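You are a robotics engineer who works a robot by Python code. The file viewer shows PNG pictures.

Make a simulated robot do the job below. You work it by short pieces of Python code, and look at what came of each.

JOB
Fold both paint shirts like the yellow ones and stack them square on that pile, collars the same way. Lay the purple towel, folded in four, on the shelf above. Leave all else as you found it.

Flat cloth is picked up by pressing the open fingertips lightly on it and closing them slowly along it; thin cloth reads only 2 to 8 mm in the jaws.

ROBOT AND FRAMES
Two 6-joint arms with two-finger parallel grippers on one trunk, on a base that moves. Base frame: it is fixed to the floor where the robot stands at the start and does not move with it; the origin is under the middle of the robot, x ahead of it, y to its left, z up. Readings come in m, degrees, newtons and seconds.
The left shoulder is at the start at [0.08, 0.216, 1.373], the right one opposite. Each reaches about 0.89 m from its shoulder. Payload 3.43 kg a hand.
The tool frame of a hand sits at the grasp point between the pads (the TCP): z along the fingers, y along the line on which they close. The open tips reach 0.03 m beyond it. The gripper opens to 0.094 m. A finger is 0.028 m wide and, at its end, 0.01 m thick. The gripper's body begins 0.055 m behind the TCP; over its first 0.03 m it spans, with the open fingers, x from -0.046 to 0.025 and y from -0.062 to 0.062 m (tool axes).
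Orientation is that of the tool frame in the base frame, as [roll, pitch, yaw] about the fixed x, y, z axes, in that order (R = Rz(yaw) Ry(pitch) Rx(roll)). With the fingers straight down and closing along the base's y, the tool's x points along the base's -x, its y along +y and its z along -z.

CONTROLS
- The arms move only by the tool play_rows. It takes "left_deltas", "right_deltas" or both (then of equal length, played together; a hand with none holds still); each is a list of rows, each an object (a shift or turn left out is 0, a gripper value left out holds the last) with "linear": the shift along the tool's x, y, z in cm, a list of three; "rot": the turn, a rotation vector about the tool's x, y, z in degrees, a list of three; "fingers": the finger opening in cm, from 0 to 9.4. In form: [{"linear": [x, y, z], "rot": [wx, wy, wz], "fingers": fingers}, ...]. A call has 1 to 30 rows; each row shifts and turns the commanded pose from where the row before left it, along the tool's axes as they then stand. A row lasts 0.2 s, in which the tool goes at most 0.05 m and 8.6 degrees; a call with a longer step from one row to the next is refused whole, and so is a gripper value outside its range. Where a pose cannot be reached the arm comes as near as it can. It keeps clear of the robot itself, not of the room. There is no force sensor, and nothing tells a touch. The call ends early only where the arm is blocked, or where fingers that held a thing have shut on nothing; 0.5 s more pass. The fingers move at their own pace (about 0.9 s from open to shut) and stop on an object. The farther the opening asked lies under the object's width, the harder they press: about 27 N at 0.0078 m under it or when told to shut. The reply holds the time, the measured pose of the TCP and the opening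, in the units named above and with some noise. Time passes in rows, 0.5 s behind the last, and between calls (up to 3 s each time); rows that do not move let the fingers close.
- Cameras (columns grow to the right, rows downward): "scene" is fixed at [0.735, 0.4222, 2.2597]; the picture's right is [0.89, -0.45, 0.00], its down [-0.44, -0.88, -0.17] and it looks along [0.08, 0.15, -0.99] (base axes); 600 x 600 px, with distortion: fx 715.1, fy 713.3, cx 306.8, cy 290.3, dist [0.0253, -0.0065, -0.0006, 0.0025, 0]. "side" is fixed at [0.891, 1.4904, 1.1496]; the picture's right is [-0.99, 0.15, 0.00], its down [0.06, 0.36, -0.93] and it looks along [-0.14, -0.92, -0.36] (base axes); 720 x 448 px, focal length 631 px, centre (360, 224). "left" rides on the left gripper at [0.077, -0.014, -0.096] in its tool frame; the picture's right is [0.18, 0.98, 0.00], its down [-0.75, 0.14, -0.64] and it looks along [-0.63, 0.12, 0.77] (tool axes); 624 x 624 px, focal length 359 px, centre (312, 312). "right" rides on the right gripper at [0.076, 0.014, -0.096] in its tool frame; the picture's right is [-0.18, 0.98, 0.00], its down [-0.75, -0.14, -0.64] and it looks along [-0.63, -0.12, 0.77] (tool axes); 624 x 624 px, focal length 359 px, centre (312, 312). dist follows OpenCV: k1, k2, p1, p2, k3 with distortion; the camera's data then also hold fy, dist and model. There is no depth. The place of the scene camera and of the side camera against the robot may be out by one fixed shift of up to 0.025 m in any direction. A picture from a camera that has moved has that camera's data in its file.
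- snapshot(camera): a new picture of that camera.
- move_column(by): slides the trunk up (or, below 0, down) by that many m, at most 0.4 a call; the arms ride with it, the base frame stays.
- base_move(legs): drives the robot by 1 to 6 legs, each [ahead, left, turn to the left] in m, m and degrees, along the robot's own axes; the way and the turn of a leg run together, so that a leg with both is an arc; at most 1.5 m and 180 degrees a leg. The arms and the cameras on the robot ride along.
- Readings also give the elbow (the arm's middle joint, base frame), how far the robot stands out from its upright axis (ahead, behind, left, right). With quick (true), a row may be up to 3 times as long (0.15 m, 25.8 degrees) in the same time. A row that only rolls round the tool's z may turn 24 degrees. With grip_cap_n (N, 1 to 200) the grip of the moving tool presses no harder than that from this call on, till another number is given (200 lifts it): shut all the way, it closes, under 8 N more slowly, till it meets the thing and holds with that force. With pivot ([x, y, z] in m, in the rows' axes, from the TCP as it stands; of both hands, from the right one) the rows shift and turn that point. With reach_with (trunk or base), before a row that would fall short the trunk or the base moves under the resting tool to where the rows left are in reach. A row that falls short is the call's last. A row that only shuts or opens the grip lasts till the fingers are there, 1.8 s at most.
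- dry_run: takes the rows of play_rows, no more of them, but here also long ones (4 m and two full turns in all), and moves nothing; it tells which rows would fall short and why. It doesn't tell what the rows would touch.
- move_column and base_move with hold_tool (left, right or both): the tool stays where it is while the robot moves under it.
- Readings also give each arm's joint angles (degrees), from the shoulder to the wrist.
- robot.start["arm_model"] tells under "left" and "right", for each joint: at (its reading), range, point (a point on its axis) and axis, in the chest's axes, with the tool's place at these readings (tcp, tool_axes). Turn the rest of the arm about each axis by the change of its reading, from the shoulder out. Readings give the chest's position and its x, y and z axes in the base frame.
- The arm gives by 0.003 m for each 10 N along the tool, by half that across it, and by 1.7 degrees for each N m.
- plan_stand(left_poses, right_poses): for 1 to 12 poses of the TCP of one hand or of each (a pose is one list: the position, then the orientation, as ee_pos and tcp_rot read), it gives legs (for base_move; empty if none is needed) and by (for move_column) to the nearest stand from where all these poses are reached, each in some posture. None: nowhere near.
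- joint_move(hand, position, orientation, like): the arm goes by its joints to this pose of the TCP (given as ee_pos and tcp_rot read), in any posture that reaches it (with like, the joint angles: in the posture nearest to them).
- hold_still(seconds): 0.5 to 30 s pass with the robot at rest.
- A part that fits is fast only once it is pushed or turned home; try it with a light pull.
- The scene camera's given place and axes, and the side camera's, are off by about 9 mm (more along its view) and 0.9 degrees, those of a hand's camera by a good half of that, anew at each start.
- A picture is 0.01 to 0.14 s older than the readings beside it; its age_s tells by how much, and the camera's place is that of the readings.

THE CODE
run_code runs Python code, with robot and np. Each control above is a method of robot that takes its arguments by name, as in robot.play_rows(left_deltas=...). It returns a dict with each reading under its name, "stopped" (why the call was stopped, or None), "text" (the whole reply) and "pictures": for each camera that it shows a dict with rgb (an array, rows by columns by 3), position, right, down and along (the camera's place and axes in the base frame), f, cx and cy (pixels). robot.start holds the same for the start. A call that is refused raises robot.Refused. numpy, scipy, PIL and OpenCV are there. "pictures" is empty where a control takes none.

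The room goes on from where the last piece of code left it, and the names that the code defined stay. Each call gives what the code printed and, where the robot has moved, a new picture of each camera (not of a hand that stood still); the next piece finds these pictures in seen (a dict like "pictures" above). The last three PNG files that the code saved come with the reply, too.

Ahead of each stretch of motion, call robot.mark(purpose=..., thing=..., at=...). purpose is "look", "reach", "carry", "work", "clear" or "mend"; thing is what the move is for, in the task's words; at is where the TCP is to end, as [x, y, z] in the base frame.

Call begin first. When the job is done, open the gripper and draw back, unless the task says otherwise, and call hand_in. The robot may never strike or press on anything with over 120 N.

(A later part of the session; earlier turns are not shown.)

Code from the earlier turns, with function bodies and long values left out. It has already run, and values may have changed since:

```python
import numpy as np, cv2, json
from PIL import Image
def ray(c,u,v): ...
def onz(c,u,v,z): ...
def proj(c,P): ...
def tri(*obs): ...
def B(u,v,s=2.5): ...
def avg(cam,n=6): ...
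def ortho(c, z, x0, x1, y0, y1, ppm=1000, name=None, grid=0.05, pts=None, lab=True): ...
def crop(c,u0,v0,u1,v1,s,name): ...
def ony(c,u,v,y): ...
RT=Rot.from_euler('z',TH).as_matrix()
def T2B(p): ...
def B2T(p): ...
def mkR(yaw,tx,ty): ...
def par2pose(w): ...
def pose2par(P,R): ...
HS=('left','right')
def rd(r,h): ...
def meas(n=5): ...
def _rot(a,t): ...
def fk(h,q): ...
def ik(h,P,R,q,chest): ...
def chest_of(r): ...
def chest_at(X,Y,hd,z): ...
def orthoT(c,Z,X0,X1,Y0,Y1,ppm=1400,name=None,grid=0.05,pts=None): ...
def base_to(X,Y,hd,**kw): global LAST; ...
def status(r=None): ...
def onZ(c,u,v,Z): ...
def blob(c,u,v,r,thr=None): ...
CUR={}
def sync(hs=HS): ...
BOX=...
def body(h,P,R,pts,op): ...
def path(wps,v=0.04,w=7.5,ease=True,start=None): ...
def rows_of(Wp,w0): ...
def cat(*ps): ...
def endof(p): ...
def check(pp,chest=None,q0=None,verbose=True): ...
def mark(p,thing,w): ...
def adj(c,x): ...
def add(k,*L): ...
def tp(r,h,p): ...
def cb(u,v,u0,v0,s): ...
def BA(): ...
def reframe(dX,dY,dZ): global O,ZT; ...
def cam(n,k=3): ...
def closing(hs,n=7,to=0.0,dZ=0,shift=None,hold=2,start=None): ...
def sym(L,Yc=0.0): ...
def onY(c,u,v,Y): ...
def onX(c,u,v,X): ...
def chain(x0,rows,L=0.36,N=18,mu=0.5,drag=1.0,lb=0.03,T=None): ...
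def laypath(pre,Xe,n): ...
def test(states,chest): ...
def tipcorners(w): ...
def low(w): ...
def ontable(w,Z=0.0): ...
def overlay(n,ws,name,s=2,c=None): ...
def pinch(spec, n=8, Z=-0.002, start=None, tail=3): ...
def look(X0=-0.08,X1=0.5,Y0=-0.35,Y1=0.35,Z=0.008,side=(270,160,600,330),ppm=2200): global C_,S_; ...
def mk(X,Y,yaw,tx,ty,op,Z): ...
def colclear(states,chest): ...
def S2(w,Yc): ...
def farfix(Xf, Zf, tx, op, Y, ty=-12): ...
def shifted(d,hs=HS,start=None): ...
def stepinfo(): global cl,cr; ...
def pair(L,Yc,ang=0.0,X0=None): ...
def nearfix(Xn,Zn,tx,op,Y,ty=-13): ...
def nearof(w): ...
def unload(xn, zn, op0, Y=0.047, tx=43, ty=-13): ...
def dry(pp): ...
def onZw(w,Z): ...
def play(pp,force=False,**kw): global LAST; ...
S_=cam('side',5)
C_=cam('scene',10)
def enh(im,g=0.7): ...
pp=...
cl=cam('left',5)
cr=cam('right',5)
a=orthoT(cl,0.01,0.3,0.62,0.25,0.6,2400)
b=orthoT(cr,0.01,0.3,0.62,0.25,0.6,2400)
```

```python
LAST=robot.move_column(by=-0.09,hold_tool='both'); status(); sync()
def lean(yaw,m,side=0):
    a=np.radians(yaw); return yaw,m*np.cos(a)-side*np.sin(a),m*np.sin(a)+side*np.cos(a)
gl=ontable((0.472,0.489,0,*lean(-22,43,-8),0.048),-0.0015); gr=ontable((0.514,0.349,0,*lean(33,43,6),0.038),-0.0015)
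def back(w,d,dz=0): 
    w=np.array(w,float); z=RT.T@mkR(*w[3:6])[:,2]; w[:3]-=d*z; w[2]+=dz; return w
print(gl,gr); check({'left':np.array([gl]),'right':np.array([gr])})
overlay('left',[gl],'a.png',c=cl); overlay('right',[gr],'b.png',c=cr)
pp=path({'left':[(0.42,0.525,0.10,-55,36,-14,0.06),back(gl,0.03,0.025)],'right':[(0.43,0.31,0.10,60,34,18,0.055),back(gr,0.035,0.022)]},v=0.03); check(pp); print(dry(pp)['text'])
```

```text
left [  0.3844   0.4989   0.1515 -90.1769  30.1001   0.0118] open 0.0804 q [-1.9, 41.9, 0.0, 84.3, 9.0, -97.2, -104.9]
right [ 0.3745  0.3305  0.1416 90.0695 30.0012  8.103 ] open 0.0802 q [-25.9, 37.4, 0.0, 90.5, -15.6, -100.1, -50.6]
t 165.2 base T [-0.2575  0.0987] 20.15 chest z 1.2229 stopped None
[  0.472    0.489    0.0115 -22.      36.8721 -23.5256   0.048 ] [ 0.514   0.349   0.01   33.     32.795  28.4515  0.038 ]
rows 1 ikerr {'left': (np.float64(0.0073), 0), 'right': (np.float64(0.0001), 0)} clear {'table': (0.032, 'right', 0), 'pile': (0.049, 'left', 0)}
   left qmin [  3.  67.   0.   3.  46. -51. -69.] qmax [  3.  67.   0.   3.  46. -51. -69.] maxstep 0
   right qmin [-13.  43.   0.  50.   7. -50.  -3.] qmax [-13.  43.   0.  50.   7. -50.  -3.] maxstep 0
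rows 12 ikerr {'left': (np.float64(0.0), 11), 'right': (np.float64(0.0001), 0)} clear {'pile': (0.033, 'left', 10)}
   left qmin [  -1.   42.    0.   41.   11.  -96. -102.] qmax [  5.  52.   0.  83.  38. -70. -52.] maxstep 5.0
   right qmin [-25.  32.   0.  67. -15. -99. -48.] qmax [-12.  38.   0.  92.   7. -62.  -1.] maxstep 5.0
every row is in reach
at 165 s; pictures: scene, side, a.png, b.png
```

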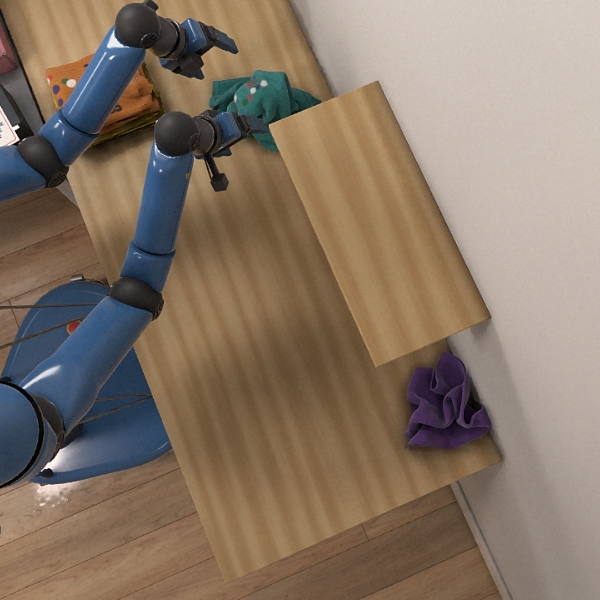

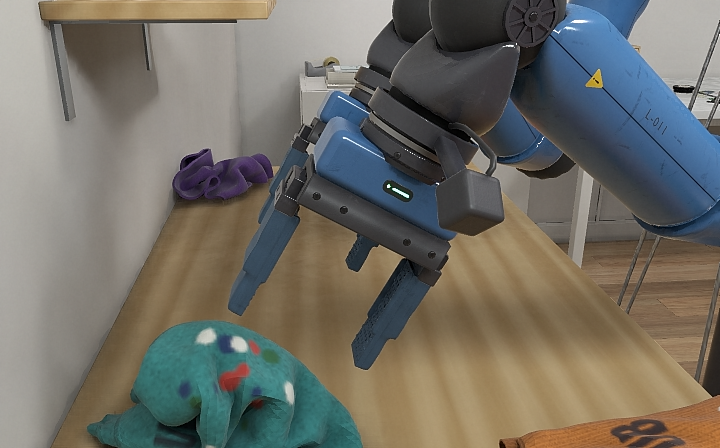

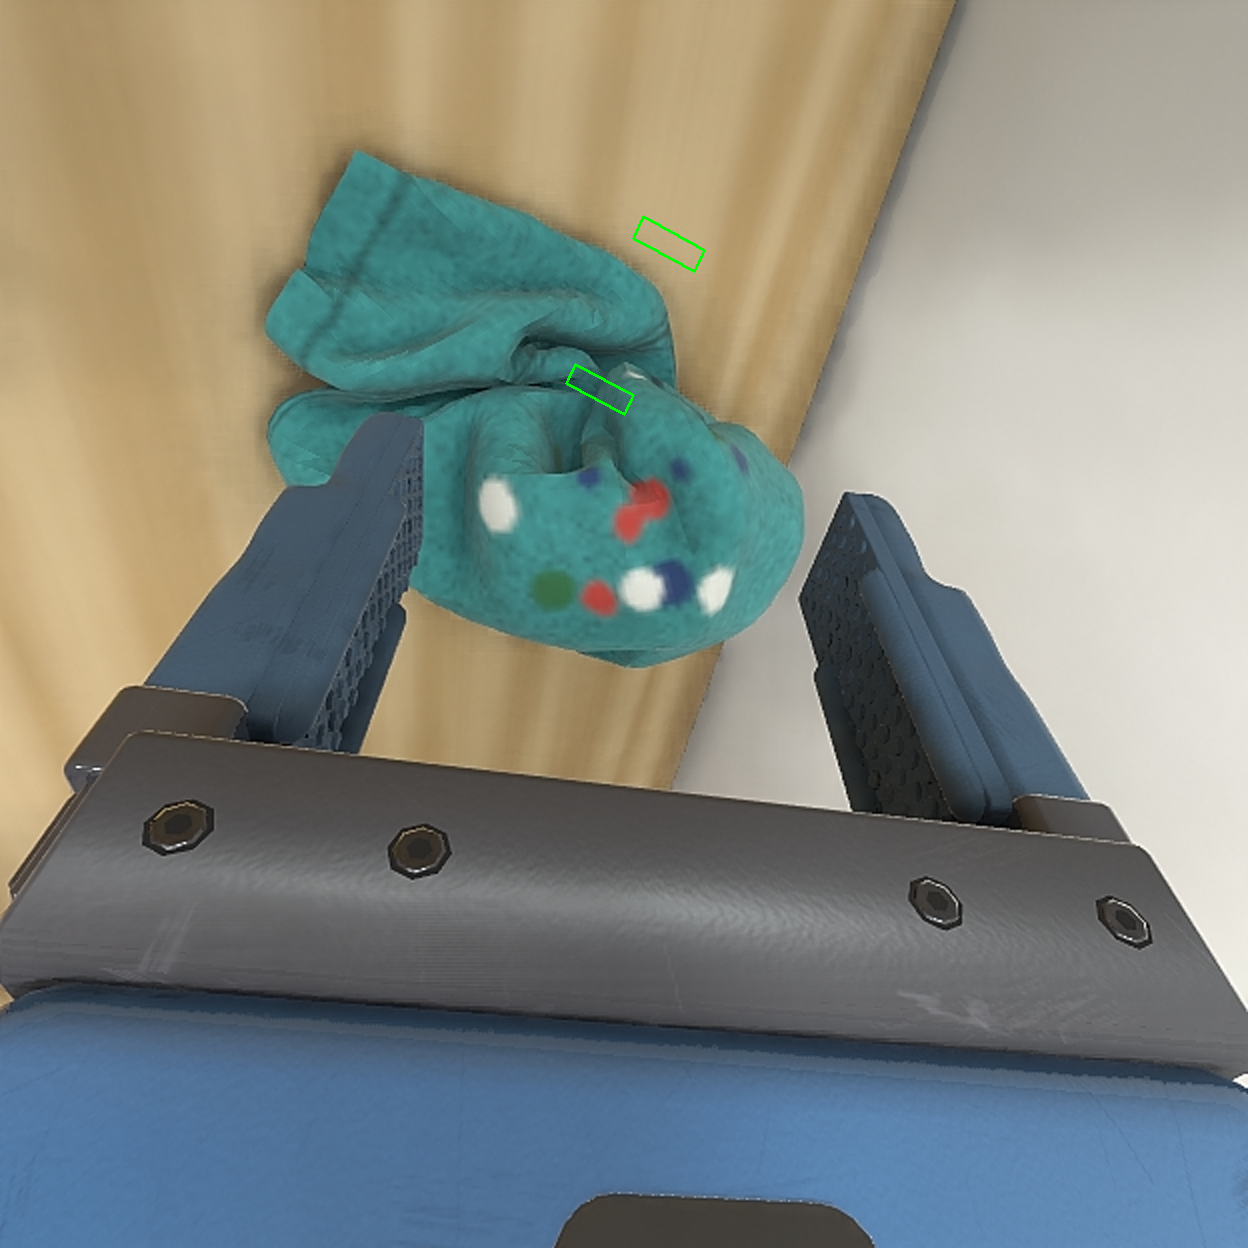

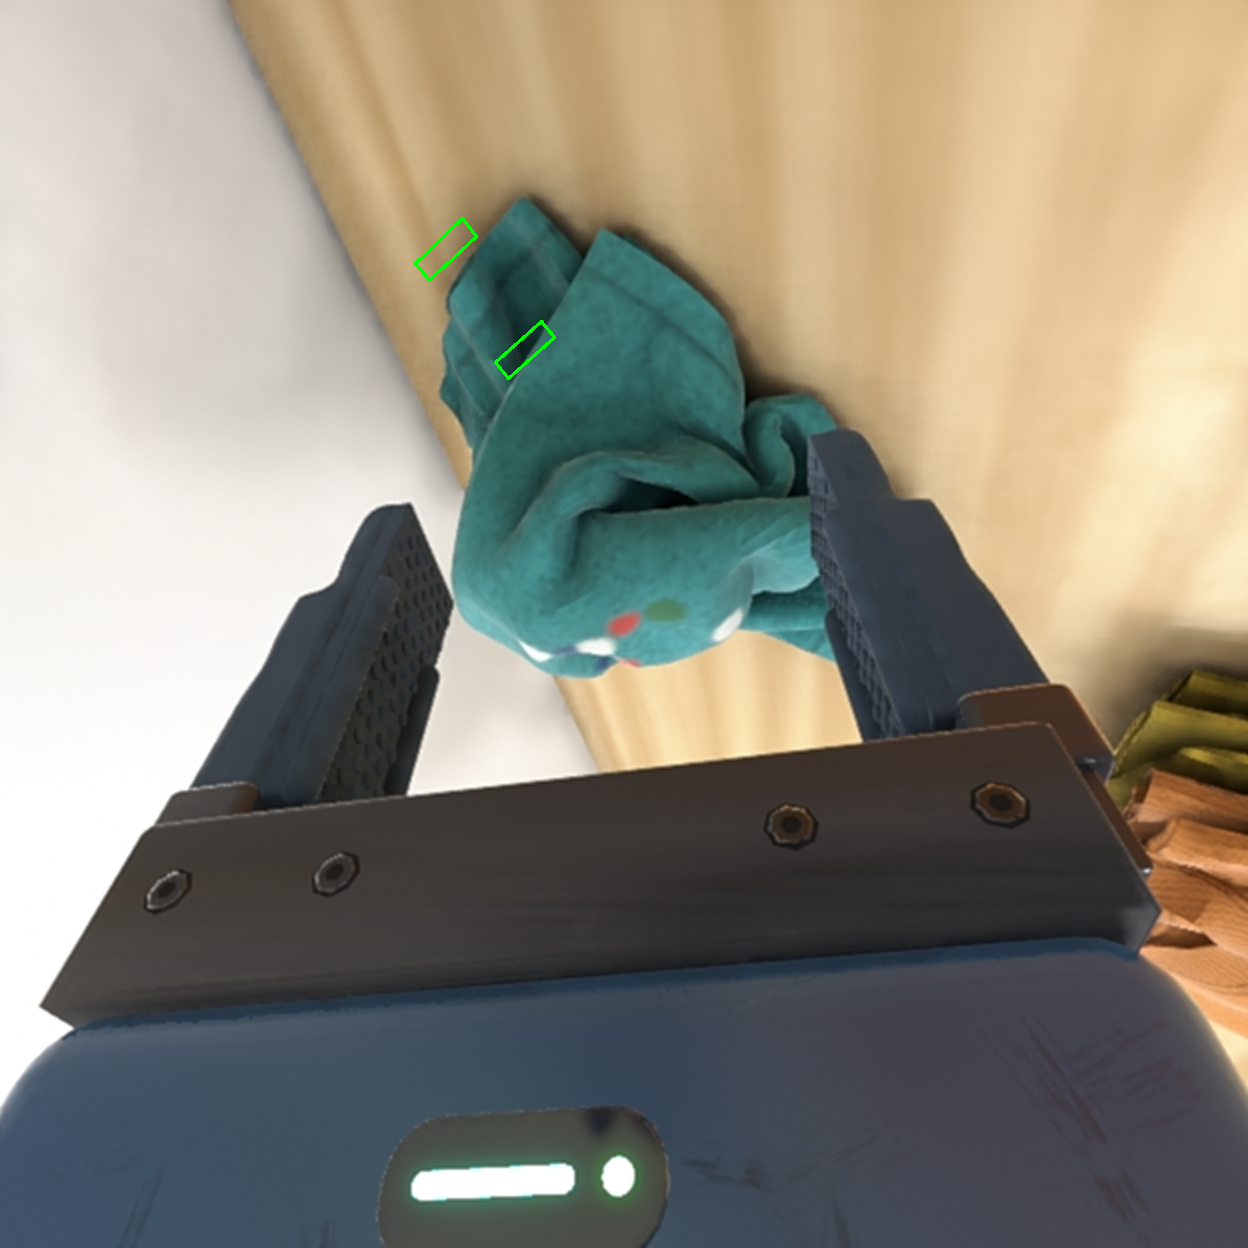

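```python
gl=ontable((0.463,0.494,0,*lean(-16,44,-5),0.04),-0.0015); gr=ontable((0.516,0.346,0,*lean(33,43,6),0.036),-0.0015)
check({'left':np.array([gl]),'right':np.array([gr])})
pp=path({'left':[(0.415,0.525,0.10,-52,36,-11,0.055),back(gl,0.025,0.025)],'right':[(0.43,0.305,0.10,60,34,18,0.055),back(gr,0.035,0.025)]},v=0.03); play(pp)
cl=overlay('left',[gl],'a.png'); cr=overlay('right',[gr],'b.png')
```

```text
rows 1 ikerr {'left': (np.float64(0.0), 0), 'right': (np.float64(0.0001), 0)} clear {'table': (0.029, 'left', 0), 'pile': (0.033, 'left', 0)}
   left qmin [  2.  48.   0.  40.  35. -58. -49.] qmax [  2.  48.   0.  40.  35. -58. -49.] maxstep 0
   right qmin [-12.  43.   0.  50.   8. -50.  -3.] qmax [-12.  43.   0.  50.   8. -50.  -3.] maxstep 0
rows 12 ikerr {'left': (np.float64(0.0002), 0), 'right': (np.float64(0.0001), 0)} clear {'pile': (0.017, 'left', 10)}
   left qmin [  -1.   42.    0.   55.   11.  -96. -102.] qmax [  4.  44.   0.  83.  33. -68. -43.] maxstep 6.0
   right qmin [-25.  32.   0.  68. -15. -99. -48.] qmax [-12.  38.   0.  92.   7. -63.  -2.] maxstep 6.0
left at [  0.4466   0.5005   0.0514 -16.025   40.7628 -17.0141] err mm [-0.2 -0.2 -1.3] [-0.  -0.2 -0.1] open 0.0403
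right at [ 0.4975  0.3296  0.0602 32.6534 32.9001 28.1707] err mm [-0.4 -0.7 -0.2] [-0.3  0.1 -0.3] open 0.0378
t 168.0 chest 1.223
at 168 s; pictures: scene, right, left, side, a.png, b.png
```

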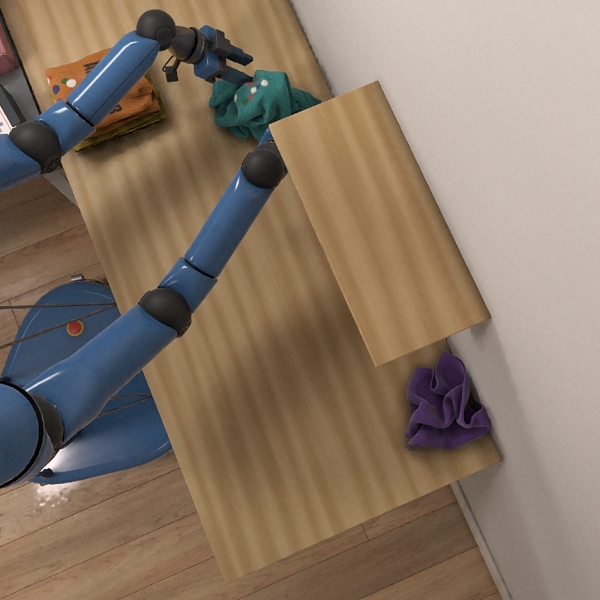

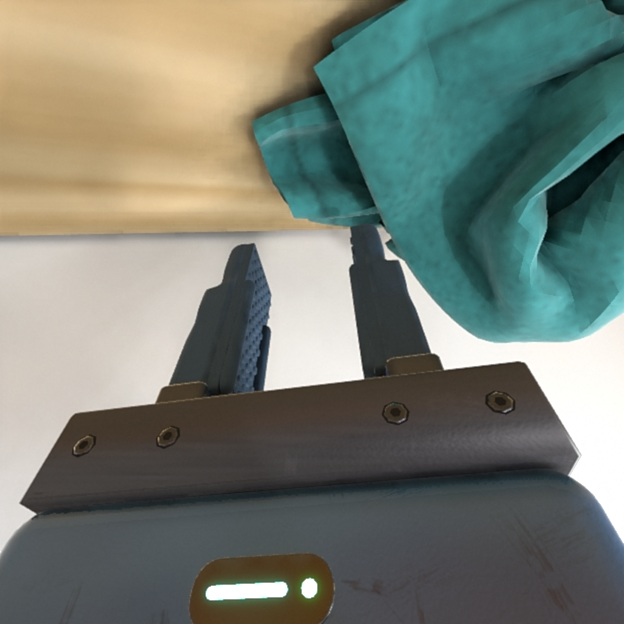

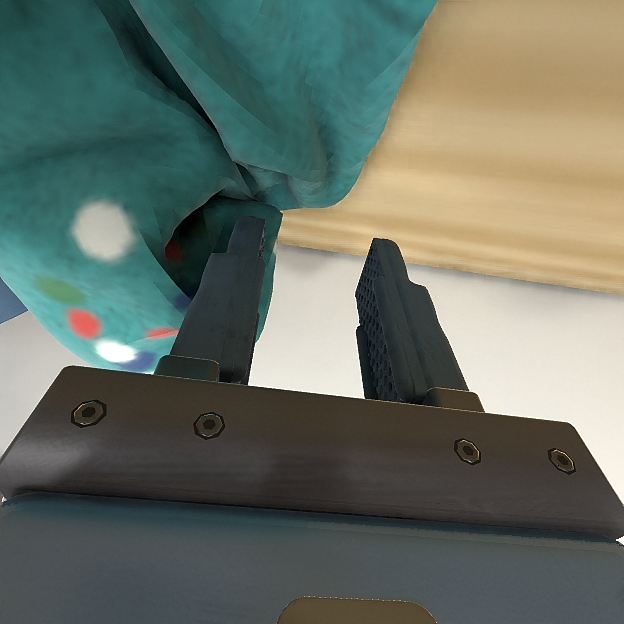

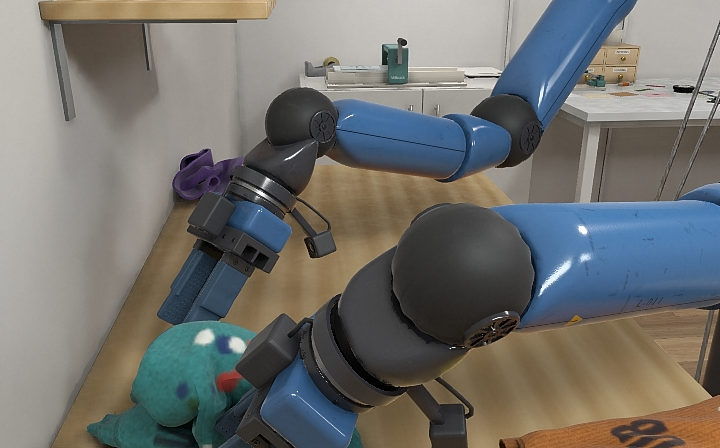

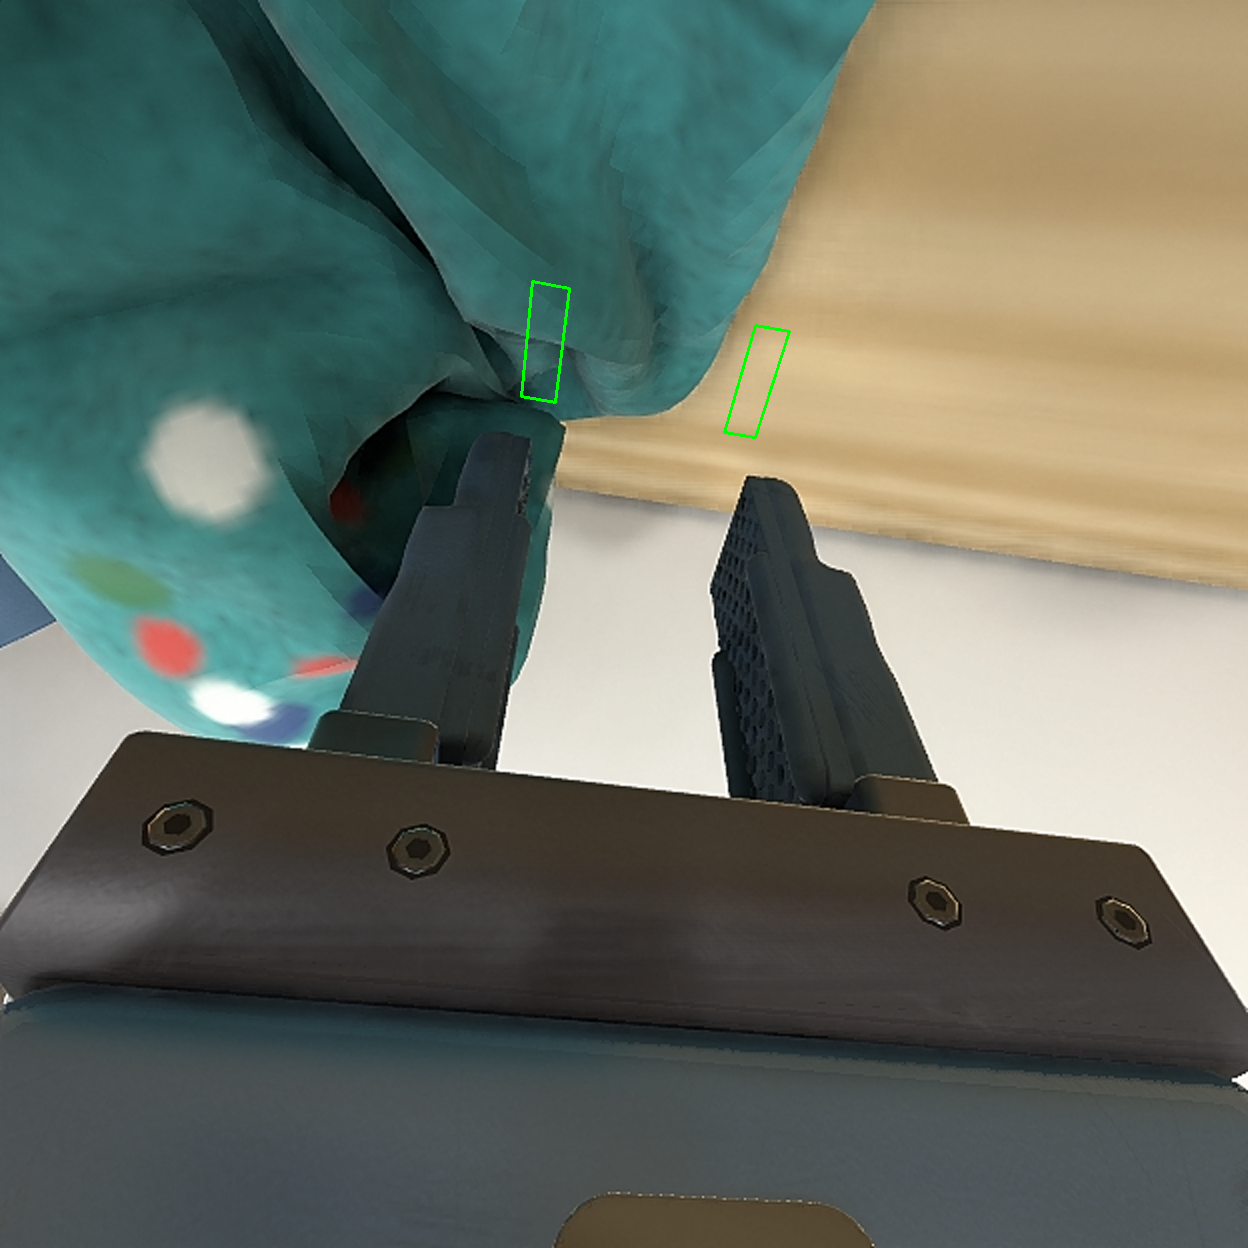

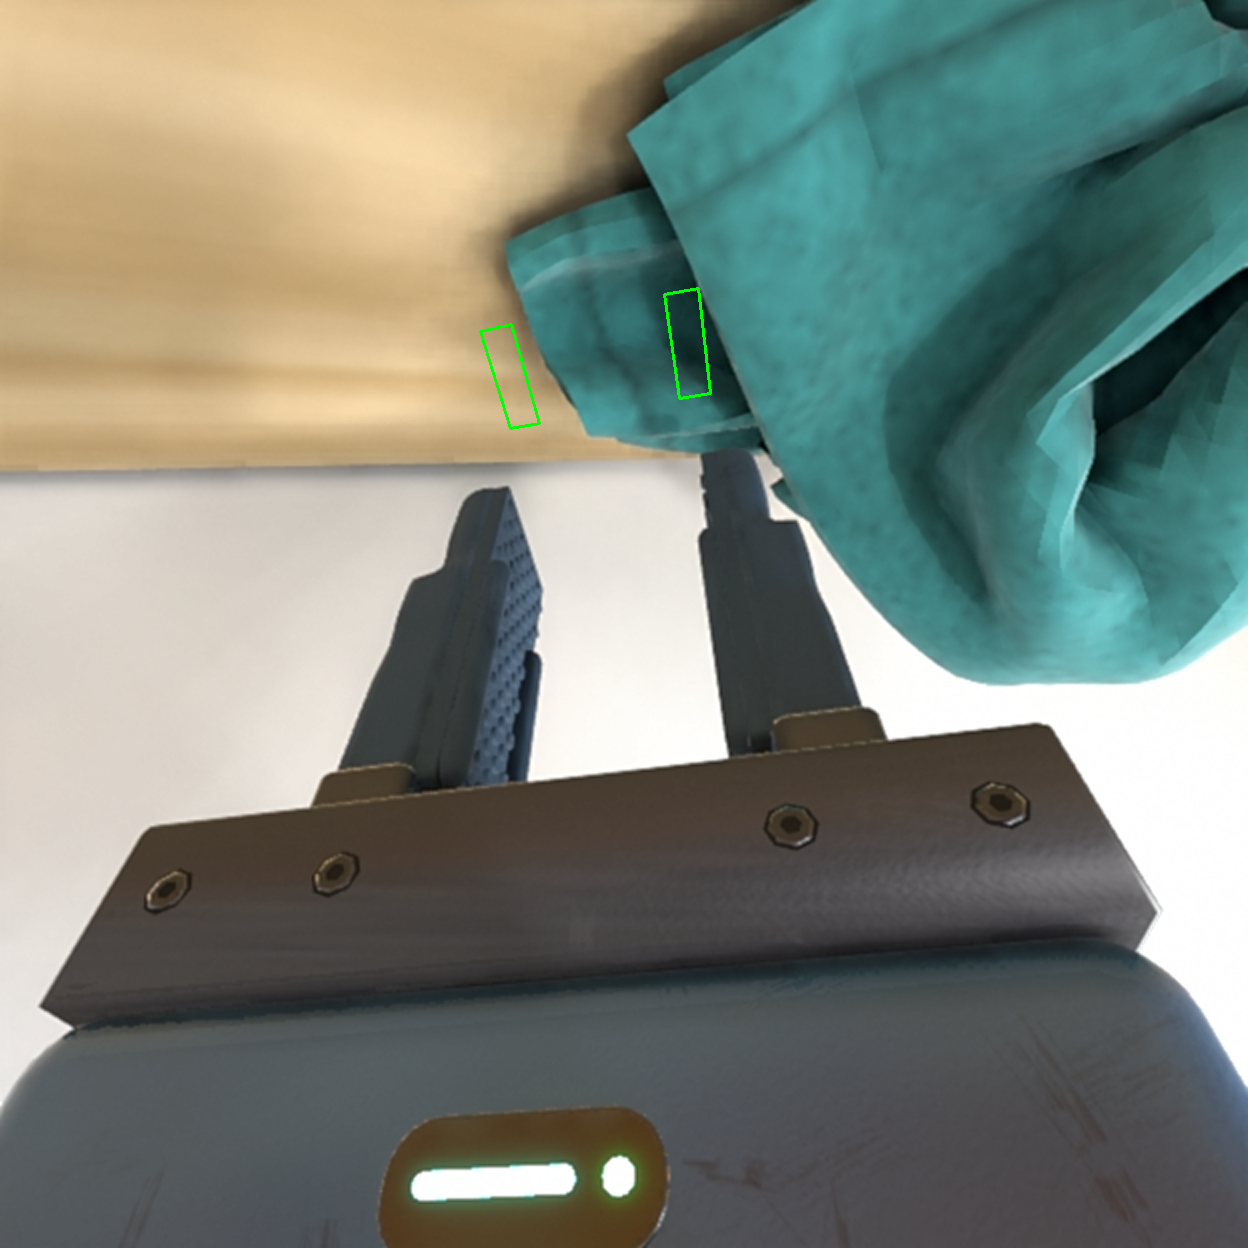

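```python
def inward(w,sgn,d):
    a=np.radians(w[3]); return sgn*d*np.array([-np.sin(a),np.cos(a)])
p1=path({'left':[back(gl,0.004,0.012),gl],'right':[back(gr,0.006,0.012),gr]},v=[0.015,0.007])
p2=pinch({'left':(*inward(gl,-1,0.011),0,0),'right':(*inward(gr,1,0.010),0,0)},n=6,start=endof(p1),tail=2,Z=-0.0015)
play(cat(p1,p2))
```

```text
rows 15 ikerr {'left': (np.float64(0.0002), 3), 'right': (np.float64(0.0001), 13)} clear {'table': (0.027, 'left', 12), 'pile': (0.02, 'left', 0)}
   left qmin [  1.  44.   0.  39.  33. -67. -49.] qmax [  3.  48.   0.  53.  35. -58. -44.] maxstep 4.0
   right qmin [-13.  39.   0.  50.   7. -61.  -3.] qmax [-12.  43.   0.  65.   8. -49.  -2.] maxstep 5.0
left at [  0.4603   0.4841   0.0142 -15.9004  41.4653 -16.7473] err mm [0.3 0.7 5.6] [0.1 0.5 0.2] open 0.0034
right at [ 0.5095  0.3537  0.0115 32.951  33.2339 28.5154] err mm [-1.  -0.7  2.9] [-0.   0.4  0.1] open 0.0057
t 171.8 chest 1.223
at 172 s; pictures: scene, right, left, side
```

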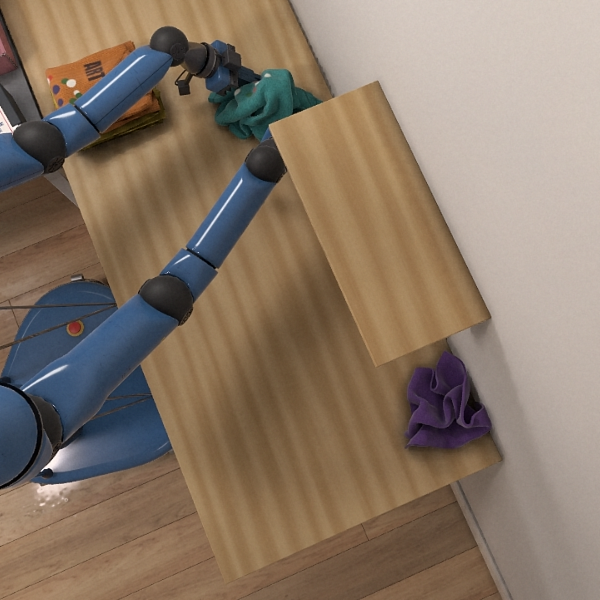

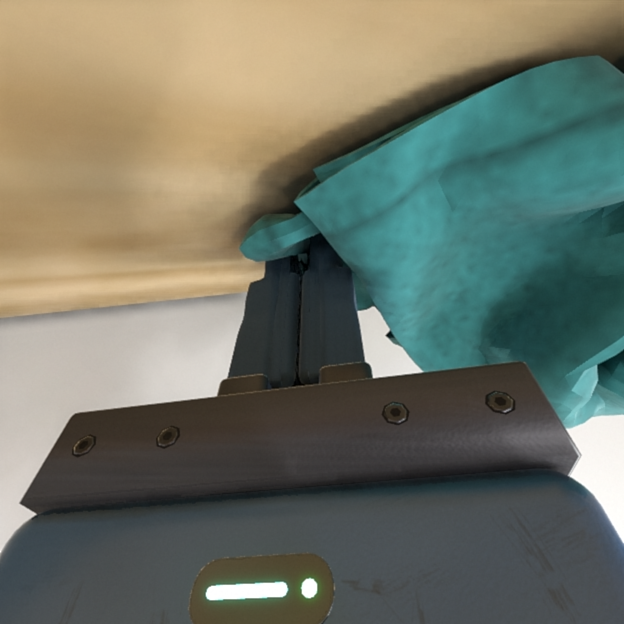

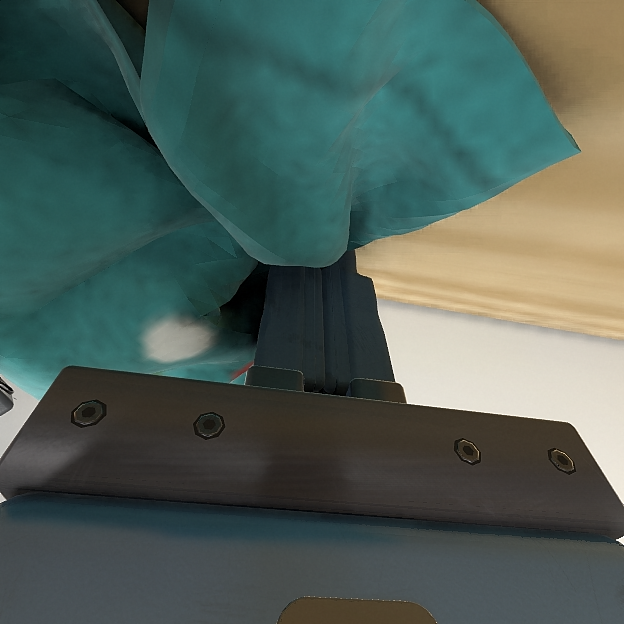

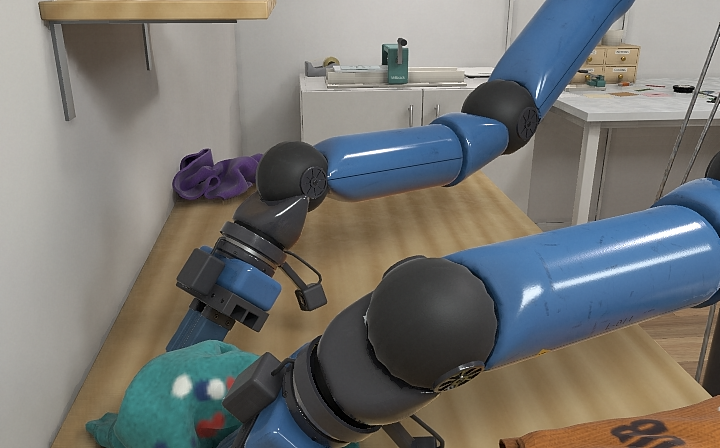

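```python
pp=path({'left':[(0.445,0.48,0.06,-22,42,-15,0),(0.37,0.44,0.16,-48,46,-8,0),(0.275,0.36,0.25,-68,50,6,0)],
         'right':[(0.475,0.325,0.06,36,35,26,0),(0.385,0.23,0.155,46,42,23,0),(0.305,0.115,0.25,60,48,20,0)]},v=0.035)
mark('carry','teal paint shirt',(0.30,0.15,0.42,-85,55,0)); play(pp)
```

```text
rows 13 ikerr {'left': (np.float64(0.0), 12), 'right': (np.float64(0.0001), 1)} clear {'table': (0.04, 'left', 0), 'pile': (0.018, 'left', 2)}
   left qmin [ -18.   24.    0.   47.   -4. -105.  -73.] qmax [  1.  45.   0. 130.  33. -61. -45.] maxstep 9.0
   right qmin [ -14.   16.    0.   56.   -4. -110.  -36.] qmax [ -7.  41.   0. 146.   5. -54.  -2.] maxstep 12.0
left at [  0.2753   0.3602   0.249  -67.7786  49.8538   6.0519] err mm [ 0.3  0.2 -1. ] [ 0.2 -0.1  0.1] open 0.0034
right at [ 0.3041  0.1146  0.2489 59.8993 48.0585 19.8279] err mm [-0.9 -0.4 -1.1] [-0.1  0.1 -0.2] open 0.0034
t 175.1 chest 1.223
at 176 s; pictures: scene, right, left, side
```

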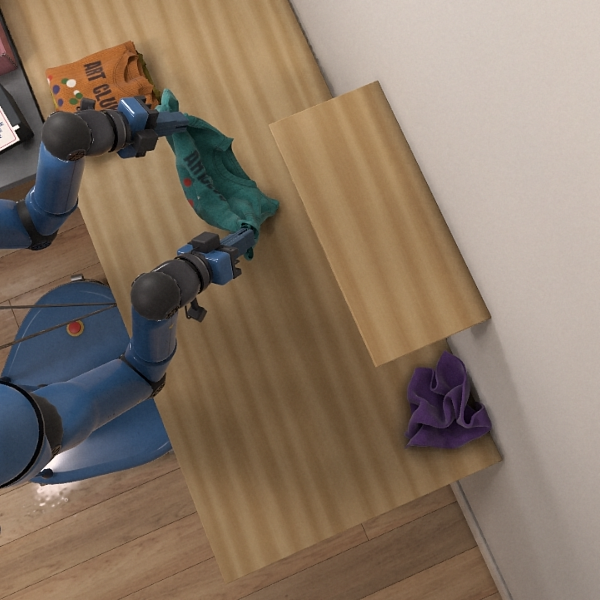

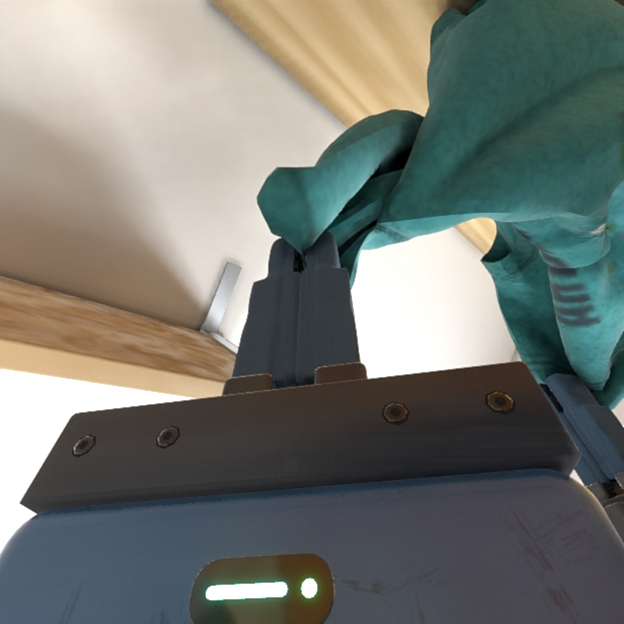

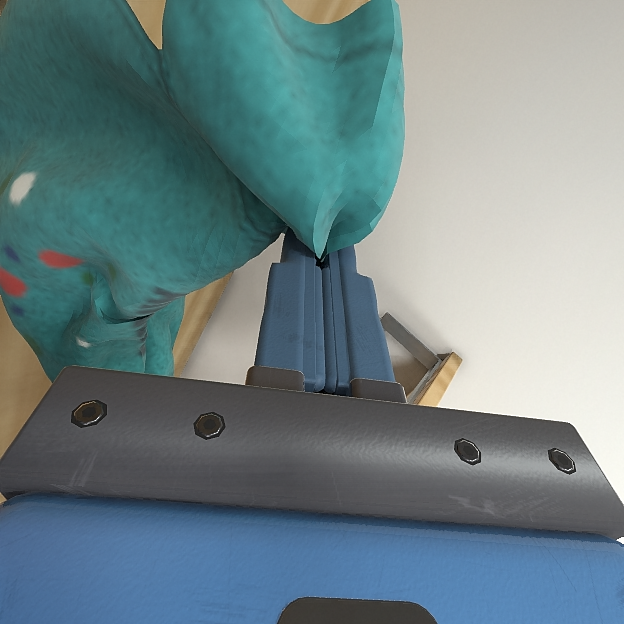

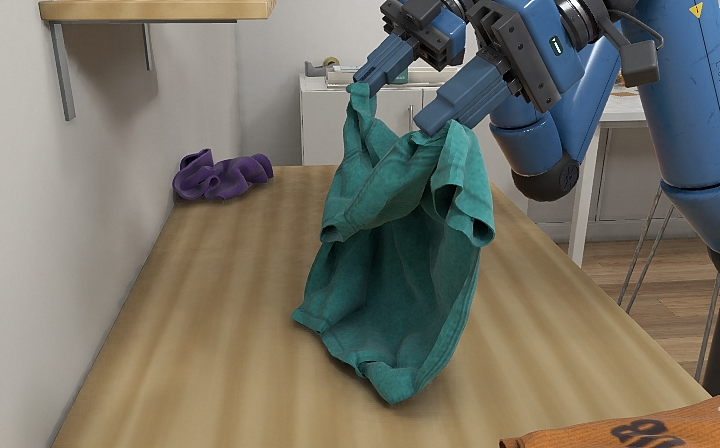

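```python
LAST=robot.move_column(by=0.09); base_to(-0.295,0.0,0); status(); sync()
pp=path({'left':[(0.31,0.155,0.43,-85,60,0,0)],'right':[(0.31,-0.195,0.37,55,58,8,0)]},v=0.03); play(pp)
S_=cam('side',3); crop(S_,200,0,520,320,4,'a.png')
```

```text
left [  0.2961   0.0618   0.3393 -88.0662  48.9578 -11.6131] open 0.0032 q [-18.4, 24.2, 0.0, 130.9, -4.3, -104.8, -72.4]
right [ 0.2382 -0.178   0.3385 39.7993 51.9455  2.1045] open 0.0032 q [-6.8, 15.6, 0.0, 146.1, -3.6, -109.7, -36.1]
t 184.0 base T [-0.29    0.0038] -0.35 chest z 1.3125 stopped None
rows 6 ikerr {'left': (np.float64(0.0002), 0), 'right': (np.float64(0.0001), 5)} clear {}
   left qmin [ -18.   25.    0.  132.  -10. -108.  -83.] qmax [ -10.   32.    0.  136.   -5. -105.  -73.] maxstep 2.0
   right qmin [  -6.   16.    0.  136.   -2. -109.  -51.] qmax [   1.   22.    0.  145.    8. -100.  -38.] maxstep 3.0
left at [  0.3095   0.1556   0.4302 -85.2666  60.0926  -0.2399] err mm [-0.5  0.6  0.2] [-0.3  0.1 -0.2] open 0.0032
right at [ 0.3105 -0.1932  0.37   54.7657 58.3144  8.064 ] err mm [ 0.5  1.8 -0. ] [-0.2  0.3  0.1] open 0.0032
t 186.6 chest 1.3125
at 189 s; pictures: scene, right, left, side, a.png
```

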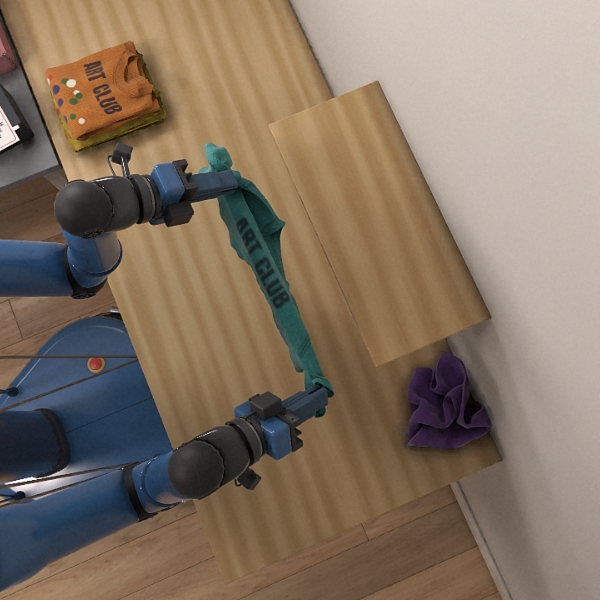

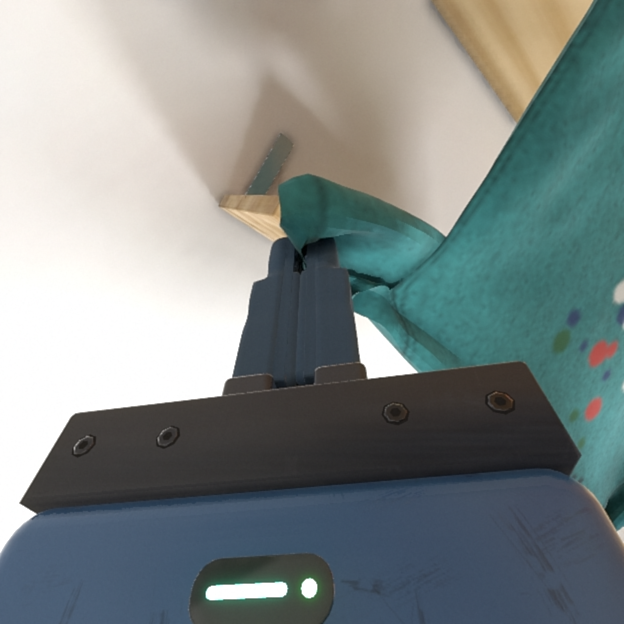

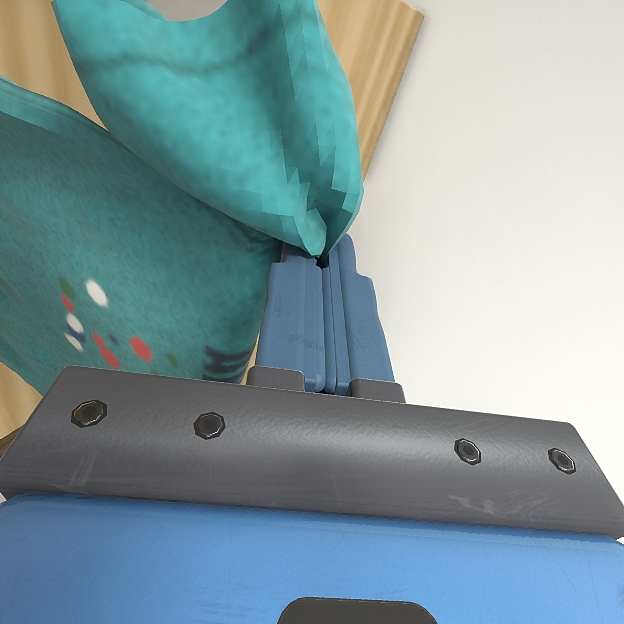

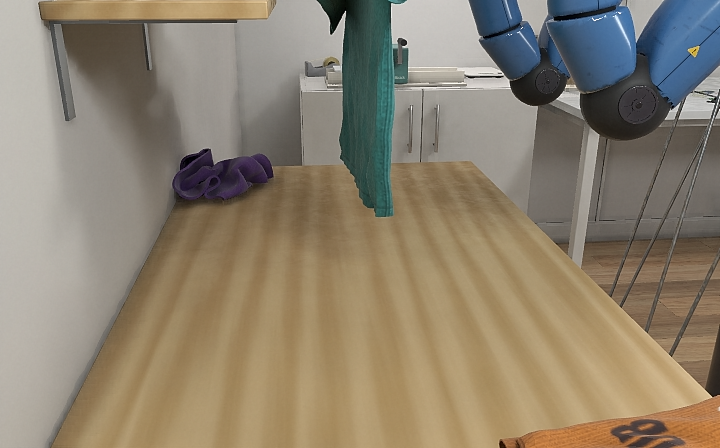

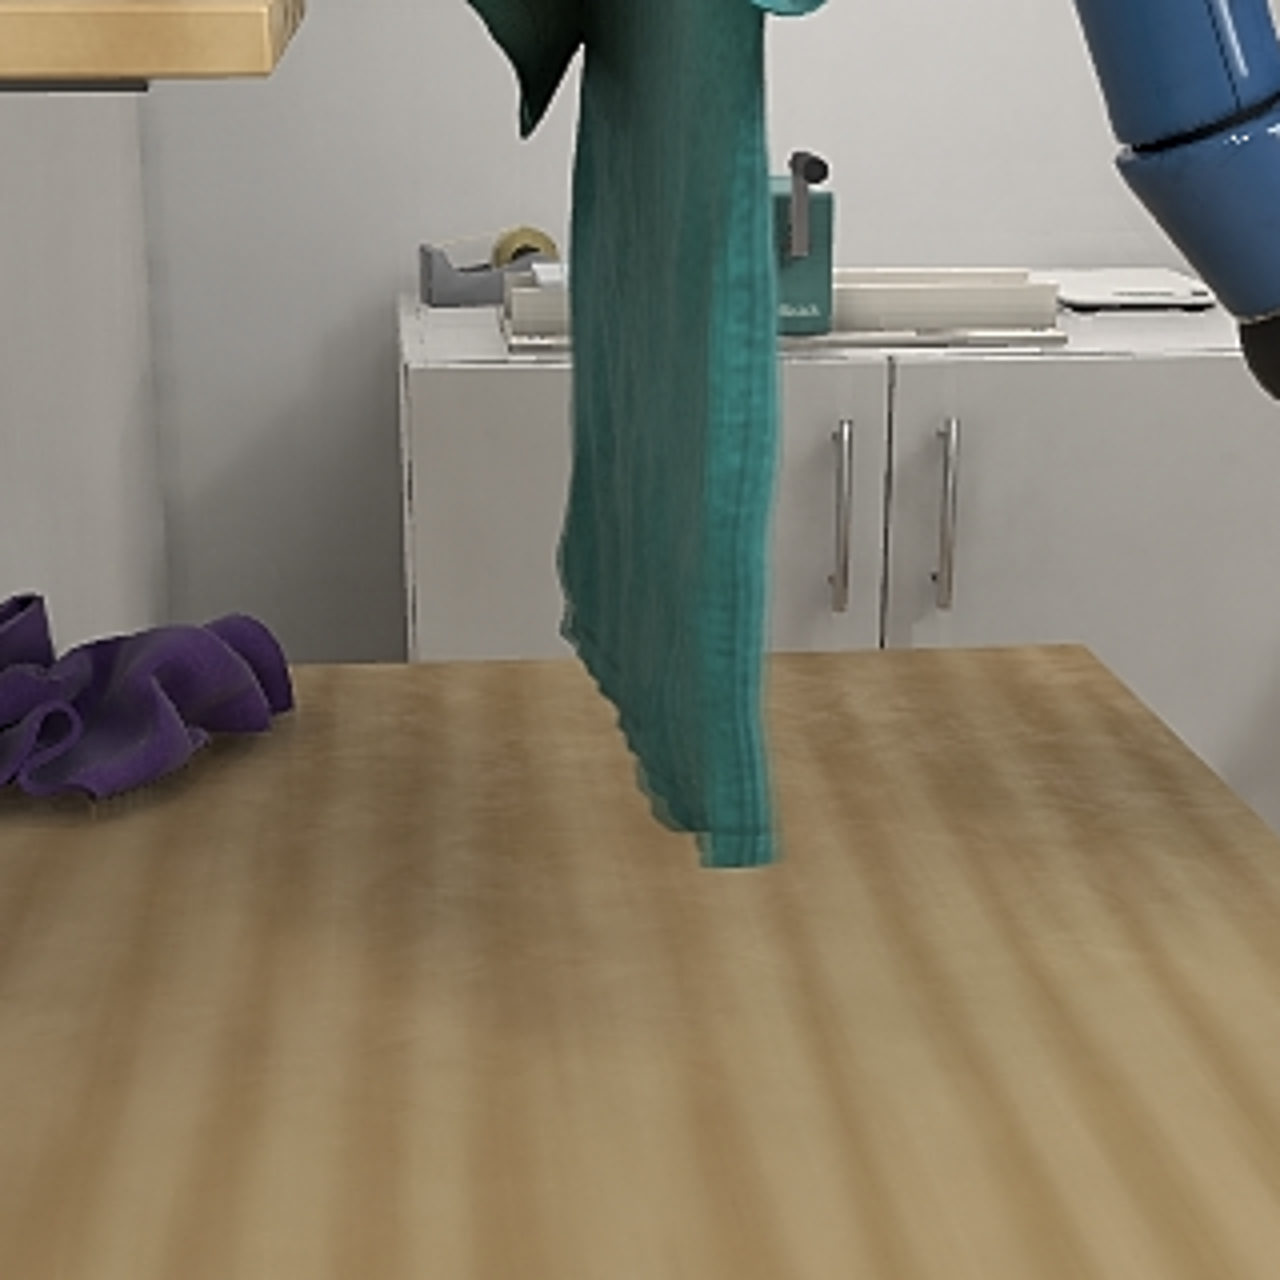

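```python
cl=cam('left',2); cr=cam('right',2); C_=cam('scene',4)
for Y in (0.12,0.14,0.16): print('hem L',onY(S_,*cb(740,866,200,0,4),Y))
for Y in (-0.19,-0.17,-0.15): print('hem R',onY(S_,*cb(565,635,200,0,4),Y))
print('collar tip',B2T(tri((S_,*cb(523,136,200,0,4)),(C_,285,222))[0]))
print('side seam L', [onX(cl,u,v,0.305) for u,v in ((2,76),(60,105),(105,130))],'side seam R',[onX(cr,u,v,0.33) for u,v in ((595,2),(520,120),(445,240))])
Image.fromarray(enh(orthoT(C_,0.38,0.2,0.42,-0.3,0.3,2600))).save('top.png')
```

```text
hem L [0.2739 0.12   0.0875]
hem L [0.2768 0.14   0.095 ]
hem L [0.2797 0.16   0.1024]
hem R [ 0.3071 -0.19    0.0807]
hem R [ 0.3085 -0.17    0.0861]
hem R [ 0.3099 -0.15    0.0915]
collar tip [0.3536 0.0984 0.3097]
side seam L [array([0.305 , 0.1649, 0.2464]), array([0.305 , 0.166 , 0.2894]), array([0.305 , 0.1656, 0.3193])] side seam R [array([ 0.33  , -0.1114,  0.1619]), array([ 0.33  , -0.1138,  0.2377]), array([ 0.33  , -0.1154,  0.3163])]
at 196 s; pictures: top.png
```

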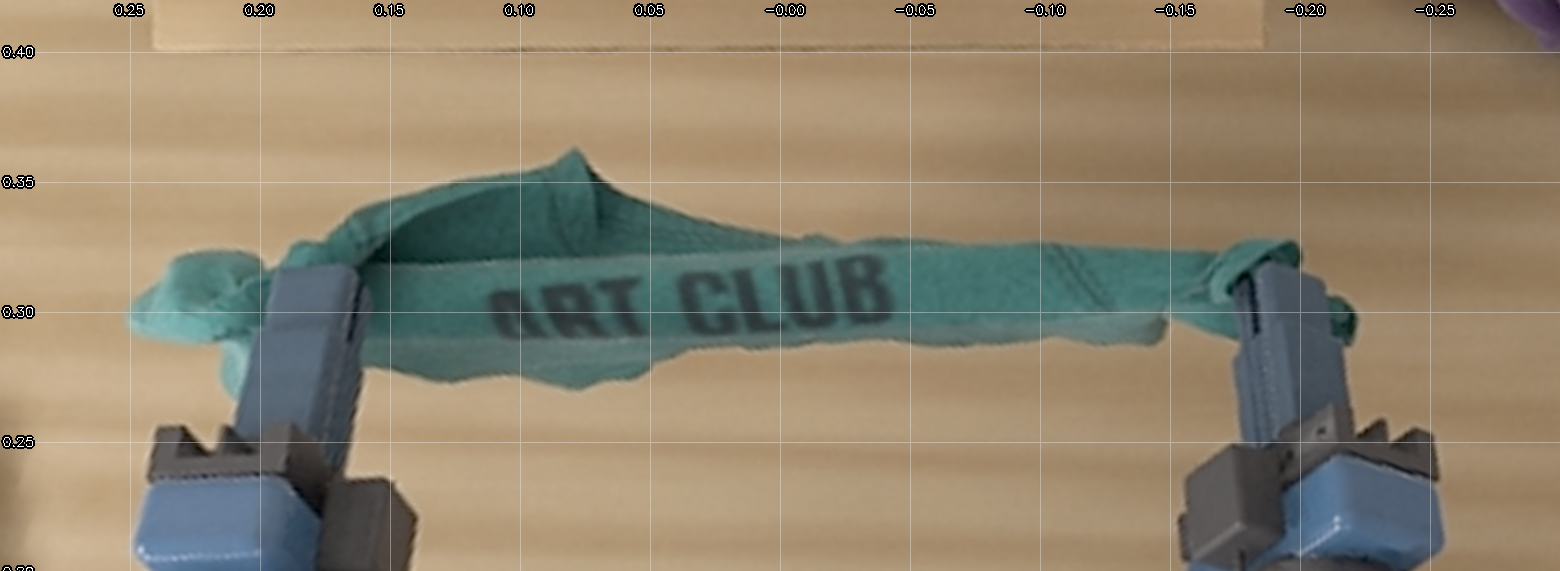

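```python
def chain2(x0,rows,L,N=12,**k): return chain(x0,rows,L=L,N=N,**k)
cands={'A':[(0.298,0.40),(0.288,0.375),(0.335,0.372),(0.382,0.37),(0.378,0.345),(0.35,0.31),(0.318,0.28)],
       'B':[(0.298,0.40),(0.288,0.375),(0.335,0.372),(0.382,0.368),(0.382,0.335),(0.36,0.295),(0.33,0.262)],
       'C':[(0.298,0.40),(0.288,0.375),(0.335,0.372),(0.382,0.365),(0.38,0.32),(0.36,0.28),(0.33,0.245)]}
for nm,pre in cands.items():
  for dr in (0.7,2.5):
    a=np.array(pre[-1]); P=list(pre)+[a+(np.array([0.12,0.02])-a)*(i+1)/7 for i in range(7)]
    o=chain2((0.31,0.43),P,0.327,drag=dr,lb=0.028)
    P2=[(x,max(z-0.06,0.02)) for x,z in P[:-1]]; o2=chain2((0.31,0.37),P2,0.267,drag=dr,lb=0.028)
    print(nm,dr,o[7:18,-1,0].round(2),o[-1,-1].round(3),o[-1,-3].round(3),'| right',o2[7:18,-1,0].round(2),o2[-1,-1].round(3),o2[-1,-3].round(3))
```

```text
A 0.7 [0.27 0.29 0.34 0.4  0.45 0.47 0.45 0.42 0.39 0.37 0.37] [0.374 0.   ] [0.319 0.   ] | right [0.28 0.31 0.36 0.42 0.46 0.45 0.42 0.4  0.37 0.37 0.37] [0.37 0.  ] [0.326 0.   ]
A 2.5 [0.28 0.29 0.33 0.37 0.41 0.43 0.42 0.42 0.4  0.39 0.39] [0.394 0.   ] [0.339 0.   ] | right [0.28 0.31 0.35 0.39 0.42 0.43 0.42 0.41 0.4  0.4  0.4 ] [0.397 0.   ] [0.353 0.   ]
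B 0.7 [0.27 0.29 0.34 0.4  0.45 0.47 0.46 0.44 0.41 0.41 0.41] [0.402 0.   ] [0.347 0.   ] | right [0.28 0.31 0.36 0.42 0.46 0.46 0.44 0.42 0.41 0.41 0.41] [0.407 0.   ] [0.362 0.   ]
B 2.5 [0.28 0.29 0.33 0.37 0.41 0.43 0.41 0.41 0.41 0.41 0.41] [0.411 0.   ] [0.357 0.   ] | right [0.28 0.31 0.35 0.39 0.42 0.43 0.43 0.42 0.42 0.42 0.42] [0.414 0.   ] [0.369 0.   ]
C 0.7 [0.27 0.29 0.34 0.4  0.45 0.46 0.46 0.45 0.44 0.44 0.44] [0.444 0.   ] [0.389 0.   ] | right [0.28 0.31 0.36 0.42 0.46 0.46 0.44 0.43 0.43 0.43 0.43] [0.413 0.   ] [0.369 0.   ]
C 2.5 [0.28 0.29 0.33 0.37 0.4  0.41 0.41 0.41 0.41 0.41 0.41] [0.389 0.   ] [0.389 0.   ] | right [0.28 0.31 0.35 0.39 0.42 0.42 0.42 0.42 0.42 0.42 0.42] [0.369 0.   ] [0.369 0.   ]
at 196 s; pictures: none, as the robot has not moved
```

```python
pre=cands['B']; a=np.array(pre[-1]); P=[np.array(p) for p in pre]+[a+(np.array([0.125,0.075])-a)*(i+1)/6 for i in range(6)]+[np.array([0.095,0.045]),np.array([0.078,0.022])]
n=len(P); Lw=[];Rw=[]
tl=np.interp(np.arange(n),[0,5,n-1],[60,58,28])
for i,(x,z) in enumerate(P):
    f=min(1,(i+1)/2); yl=0.155-0.02*f; off=-0.02*f*np.interp(i,[0,6,11],[1,1,0])
    zr=z-0.06; xr=x+off
    if i>=n-3: zr=[0.028,0.022,0.022][i-(n-3)]; xr=[0.145,0.14,0.135][i-(n-3)]
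    elif i==n-4: xr+=0.006
    Lw.append([x,yl,z,-85,tl[i],0,0]); Rw.append([xr,yl-0.348,zr,55,tl[i]-2,8,0])
pp={'left':np.array(Lw),'right':np.array(Rw)}
print(np.linalg.norm(pp['left'][:,:3]-pp['right'][:,:3],axis=1).round(3),[max(np.linalg.norm(r['linear']) for r in rows_of(pp[h],CUR[h])) for h in HS])
mark('work','teal paint shirt',pp['left'][-1]); play(pp); look()
```

```text
[0.353 0.354 0.354 0.354 0.354 0.354 0.354 0.353 0.353 0.353 0.353 0.353 0.352 0.352 0.353] [np.float64(4.726252638190219), np.float64(4.726457870329535)]
rows 15 ikerr {'left': (np.float64(0.0), 14), 'right': (np.float64(0.0), 14)} clear {'shelf': (0.017, 'left', 4)}
   left qmin [ -24.  -25.    0.  120.  -13. -104.  -81.] qmax [-11.  29.   0. 139. -10. -78. -61.] maxstep 9.0
   right qmin [  3. -19.   0. 121.   9. -96. -62.] qmax [  7.  20.   0. 141.  12. -72. -52.] maxstep 9.0
left at [  0.0794   0.1353   0.0233 -85.0471  28.2935  -0.0571] err mm [1.4 0.3 1.3] [-0.   0.3 -0.1] open 0.0029
right at [ 0.1353 -0.2117  0.0217 54.6636 26.3738  8.064 ] err mm [ 0.3  1.3 -0.3] [-0.3  0.4  0.1] open 0.0032
t 199.1 chest 1.3125
at 199 s; pictures: scene, right, left, side, top.png, a.png
```

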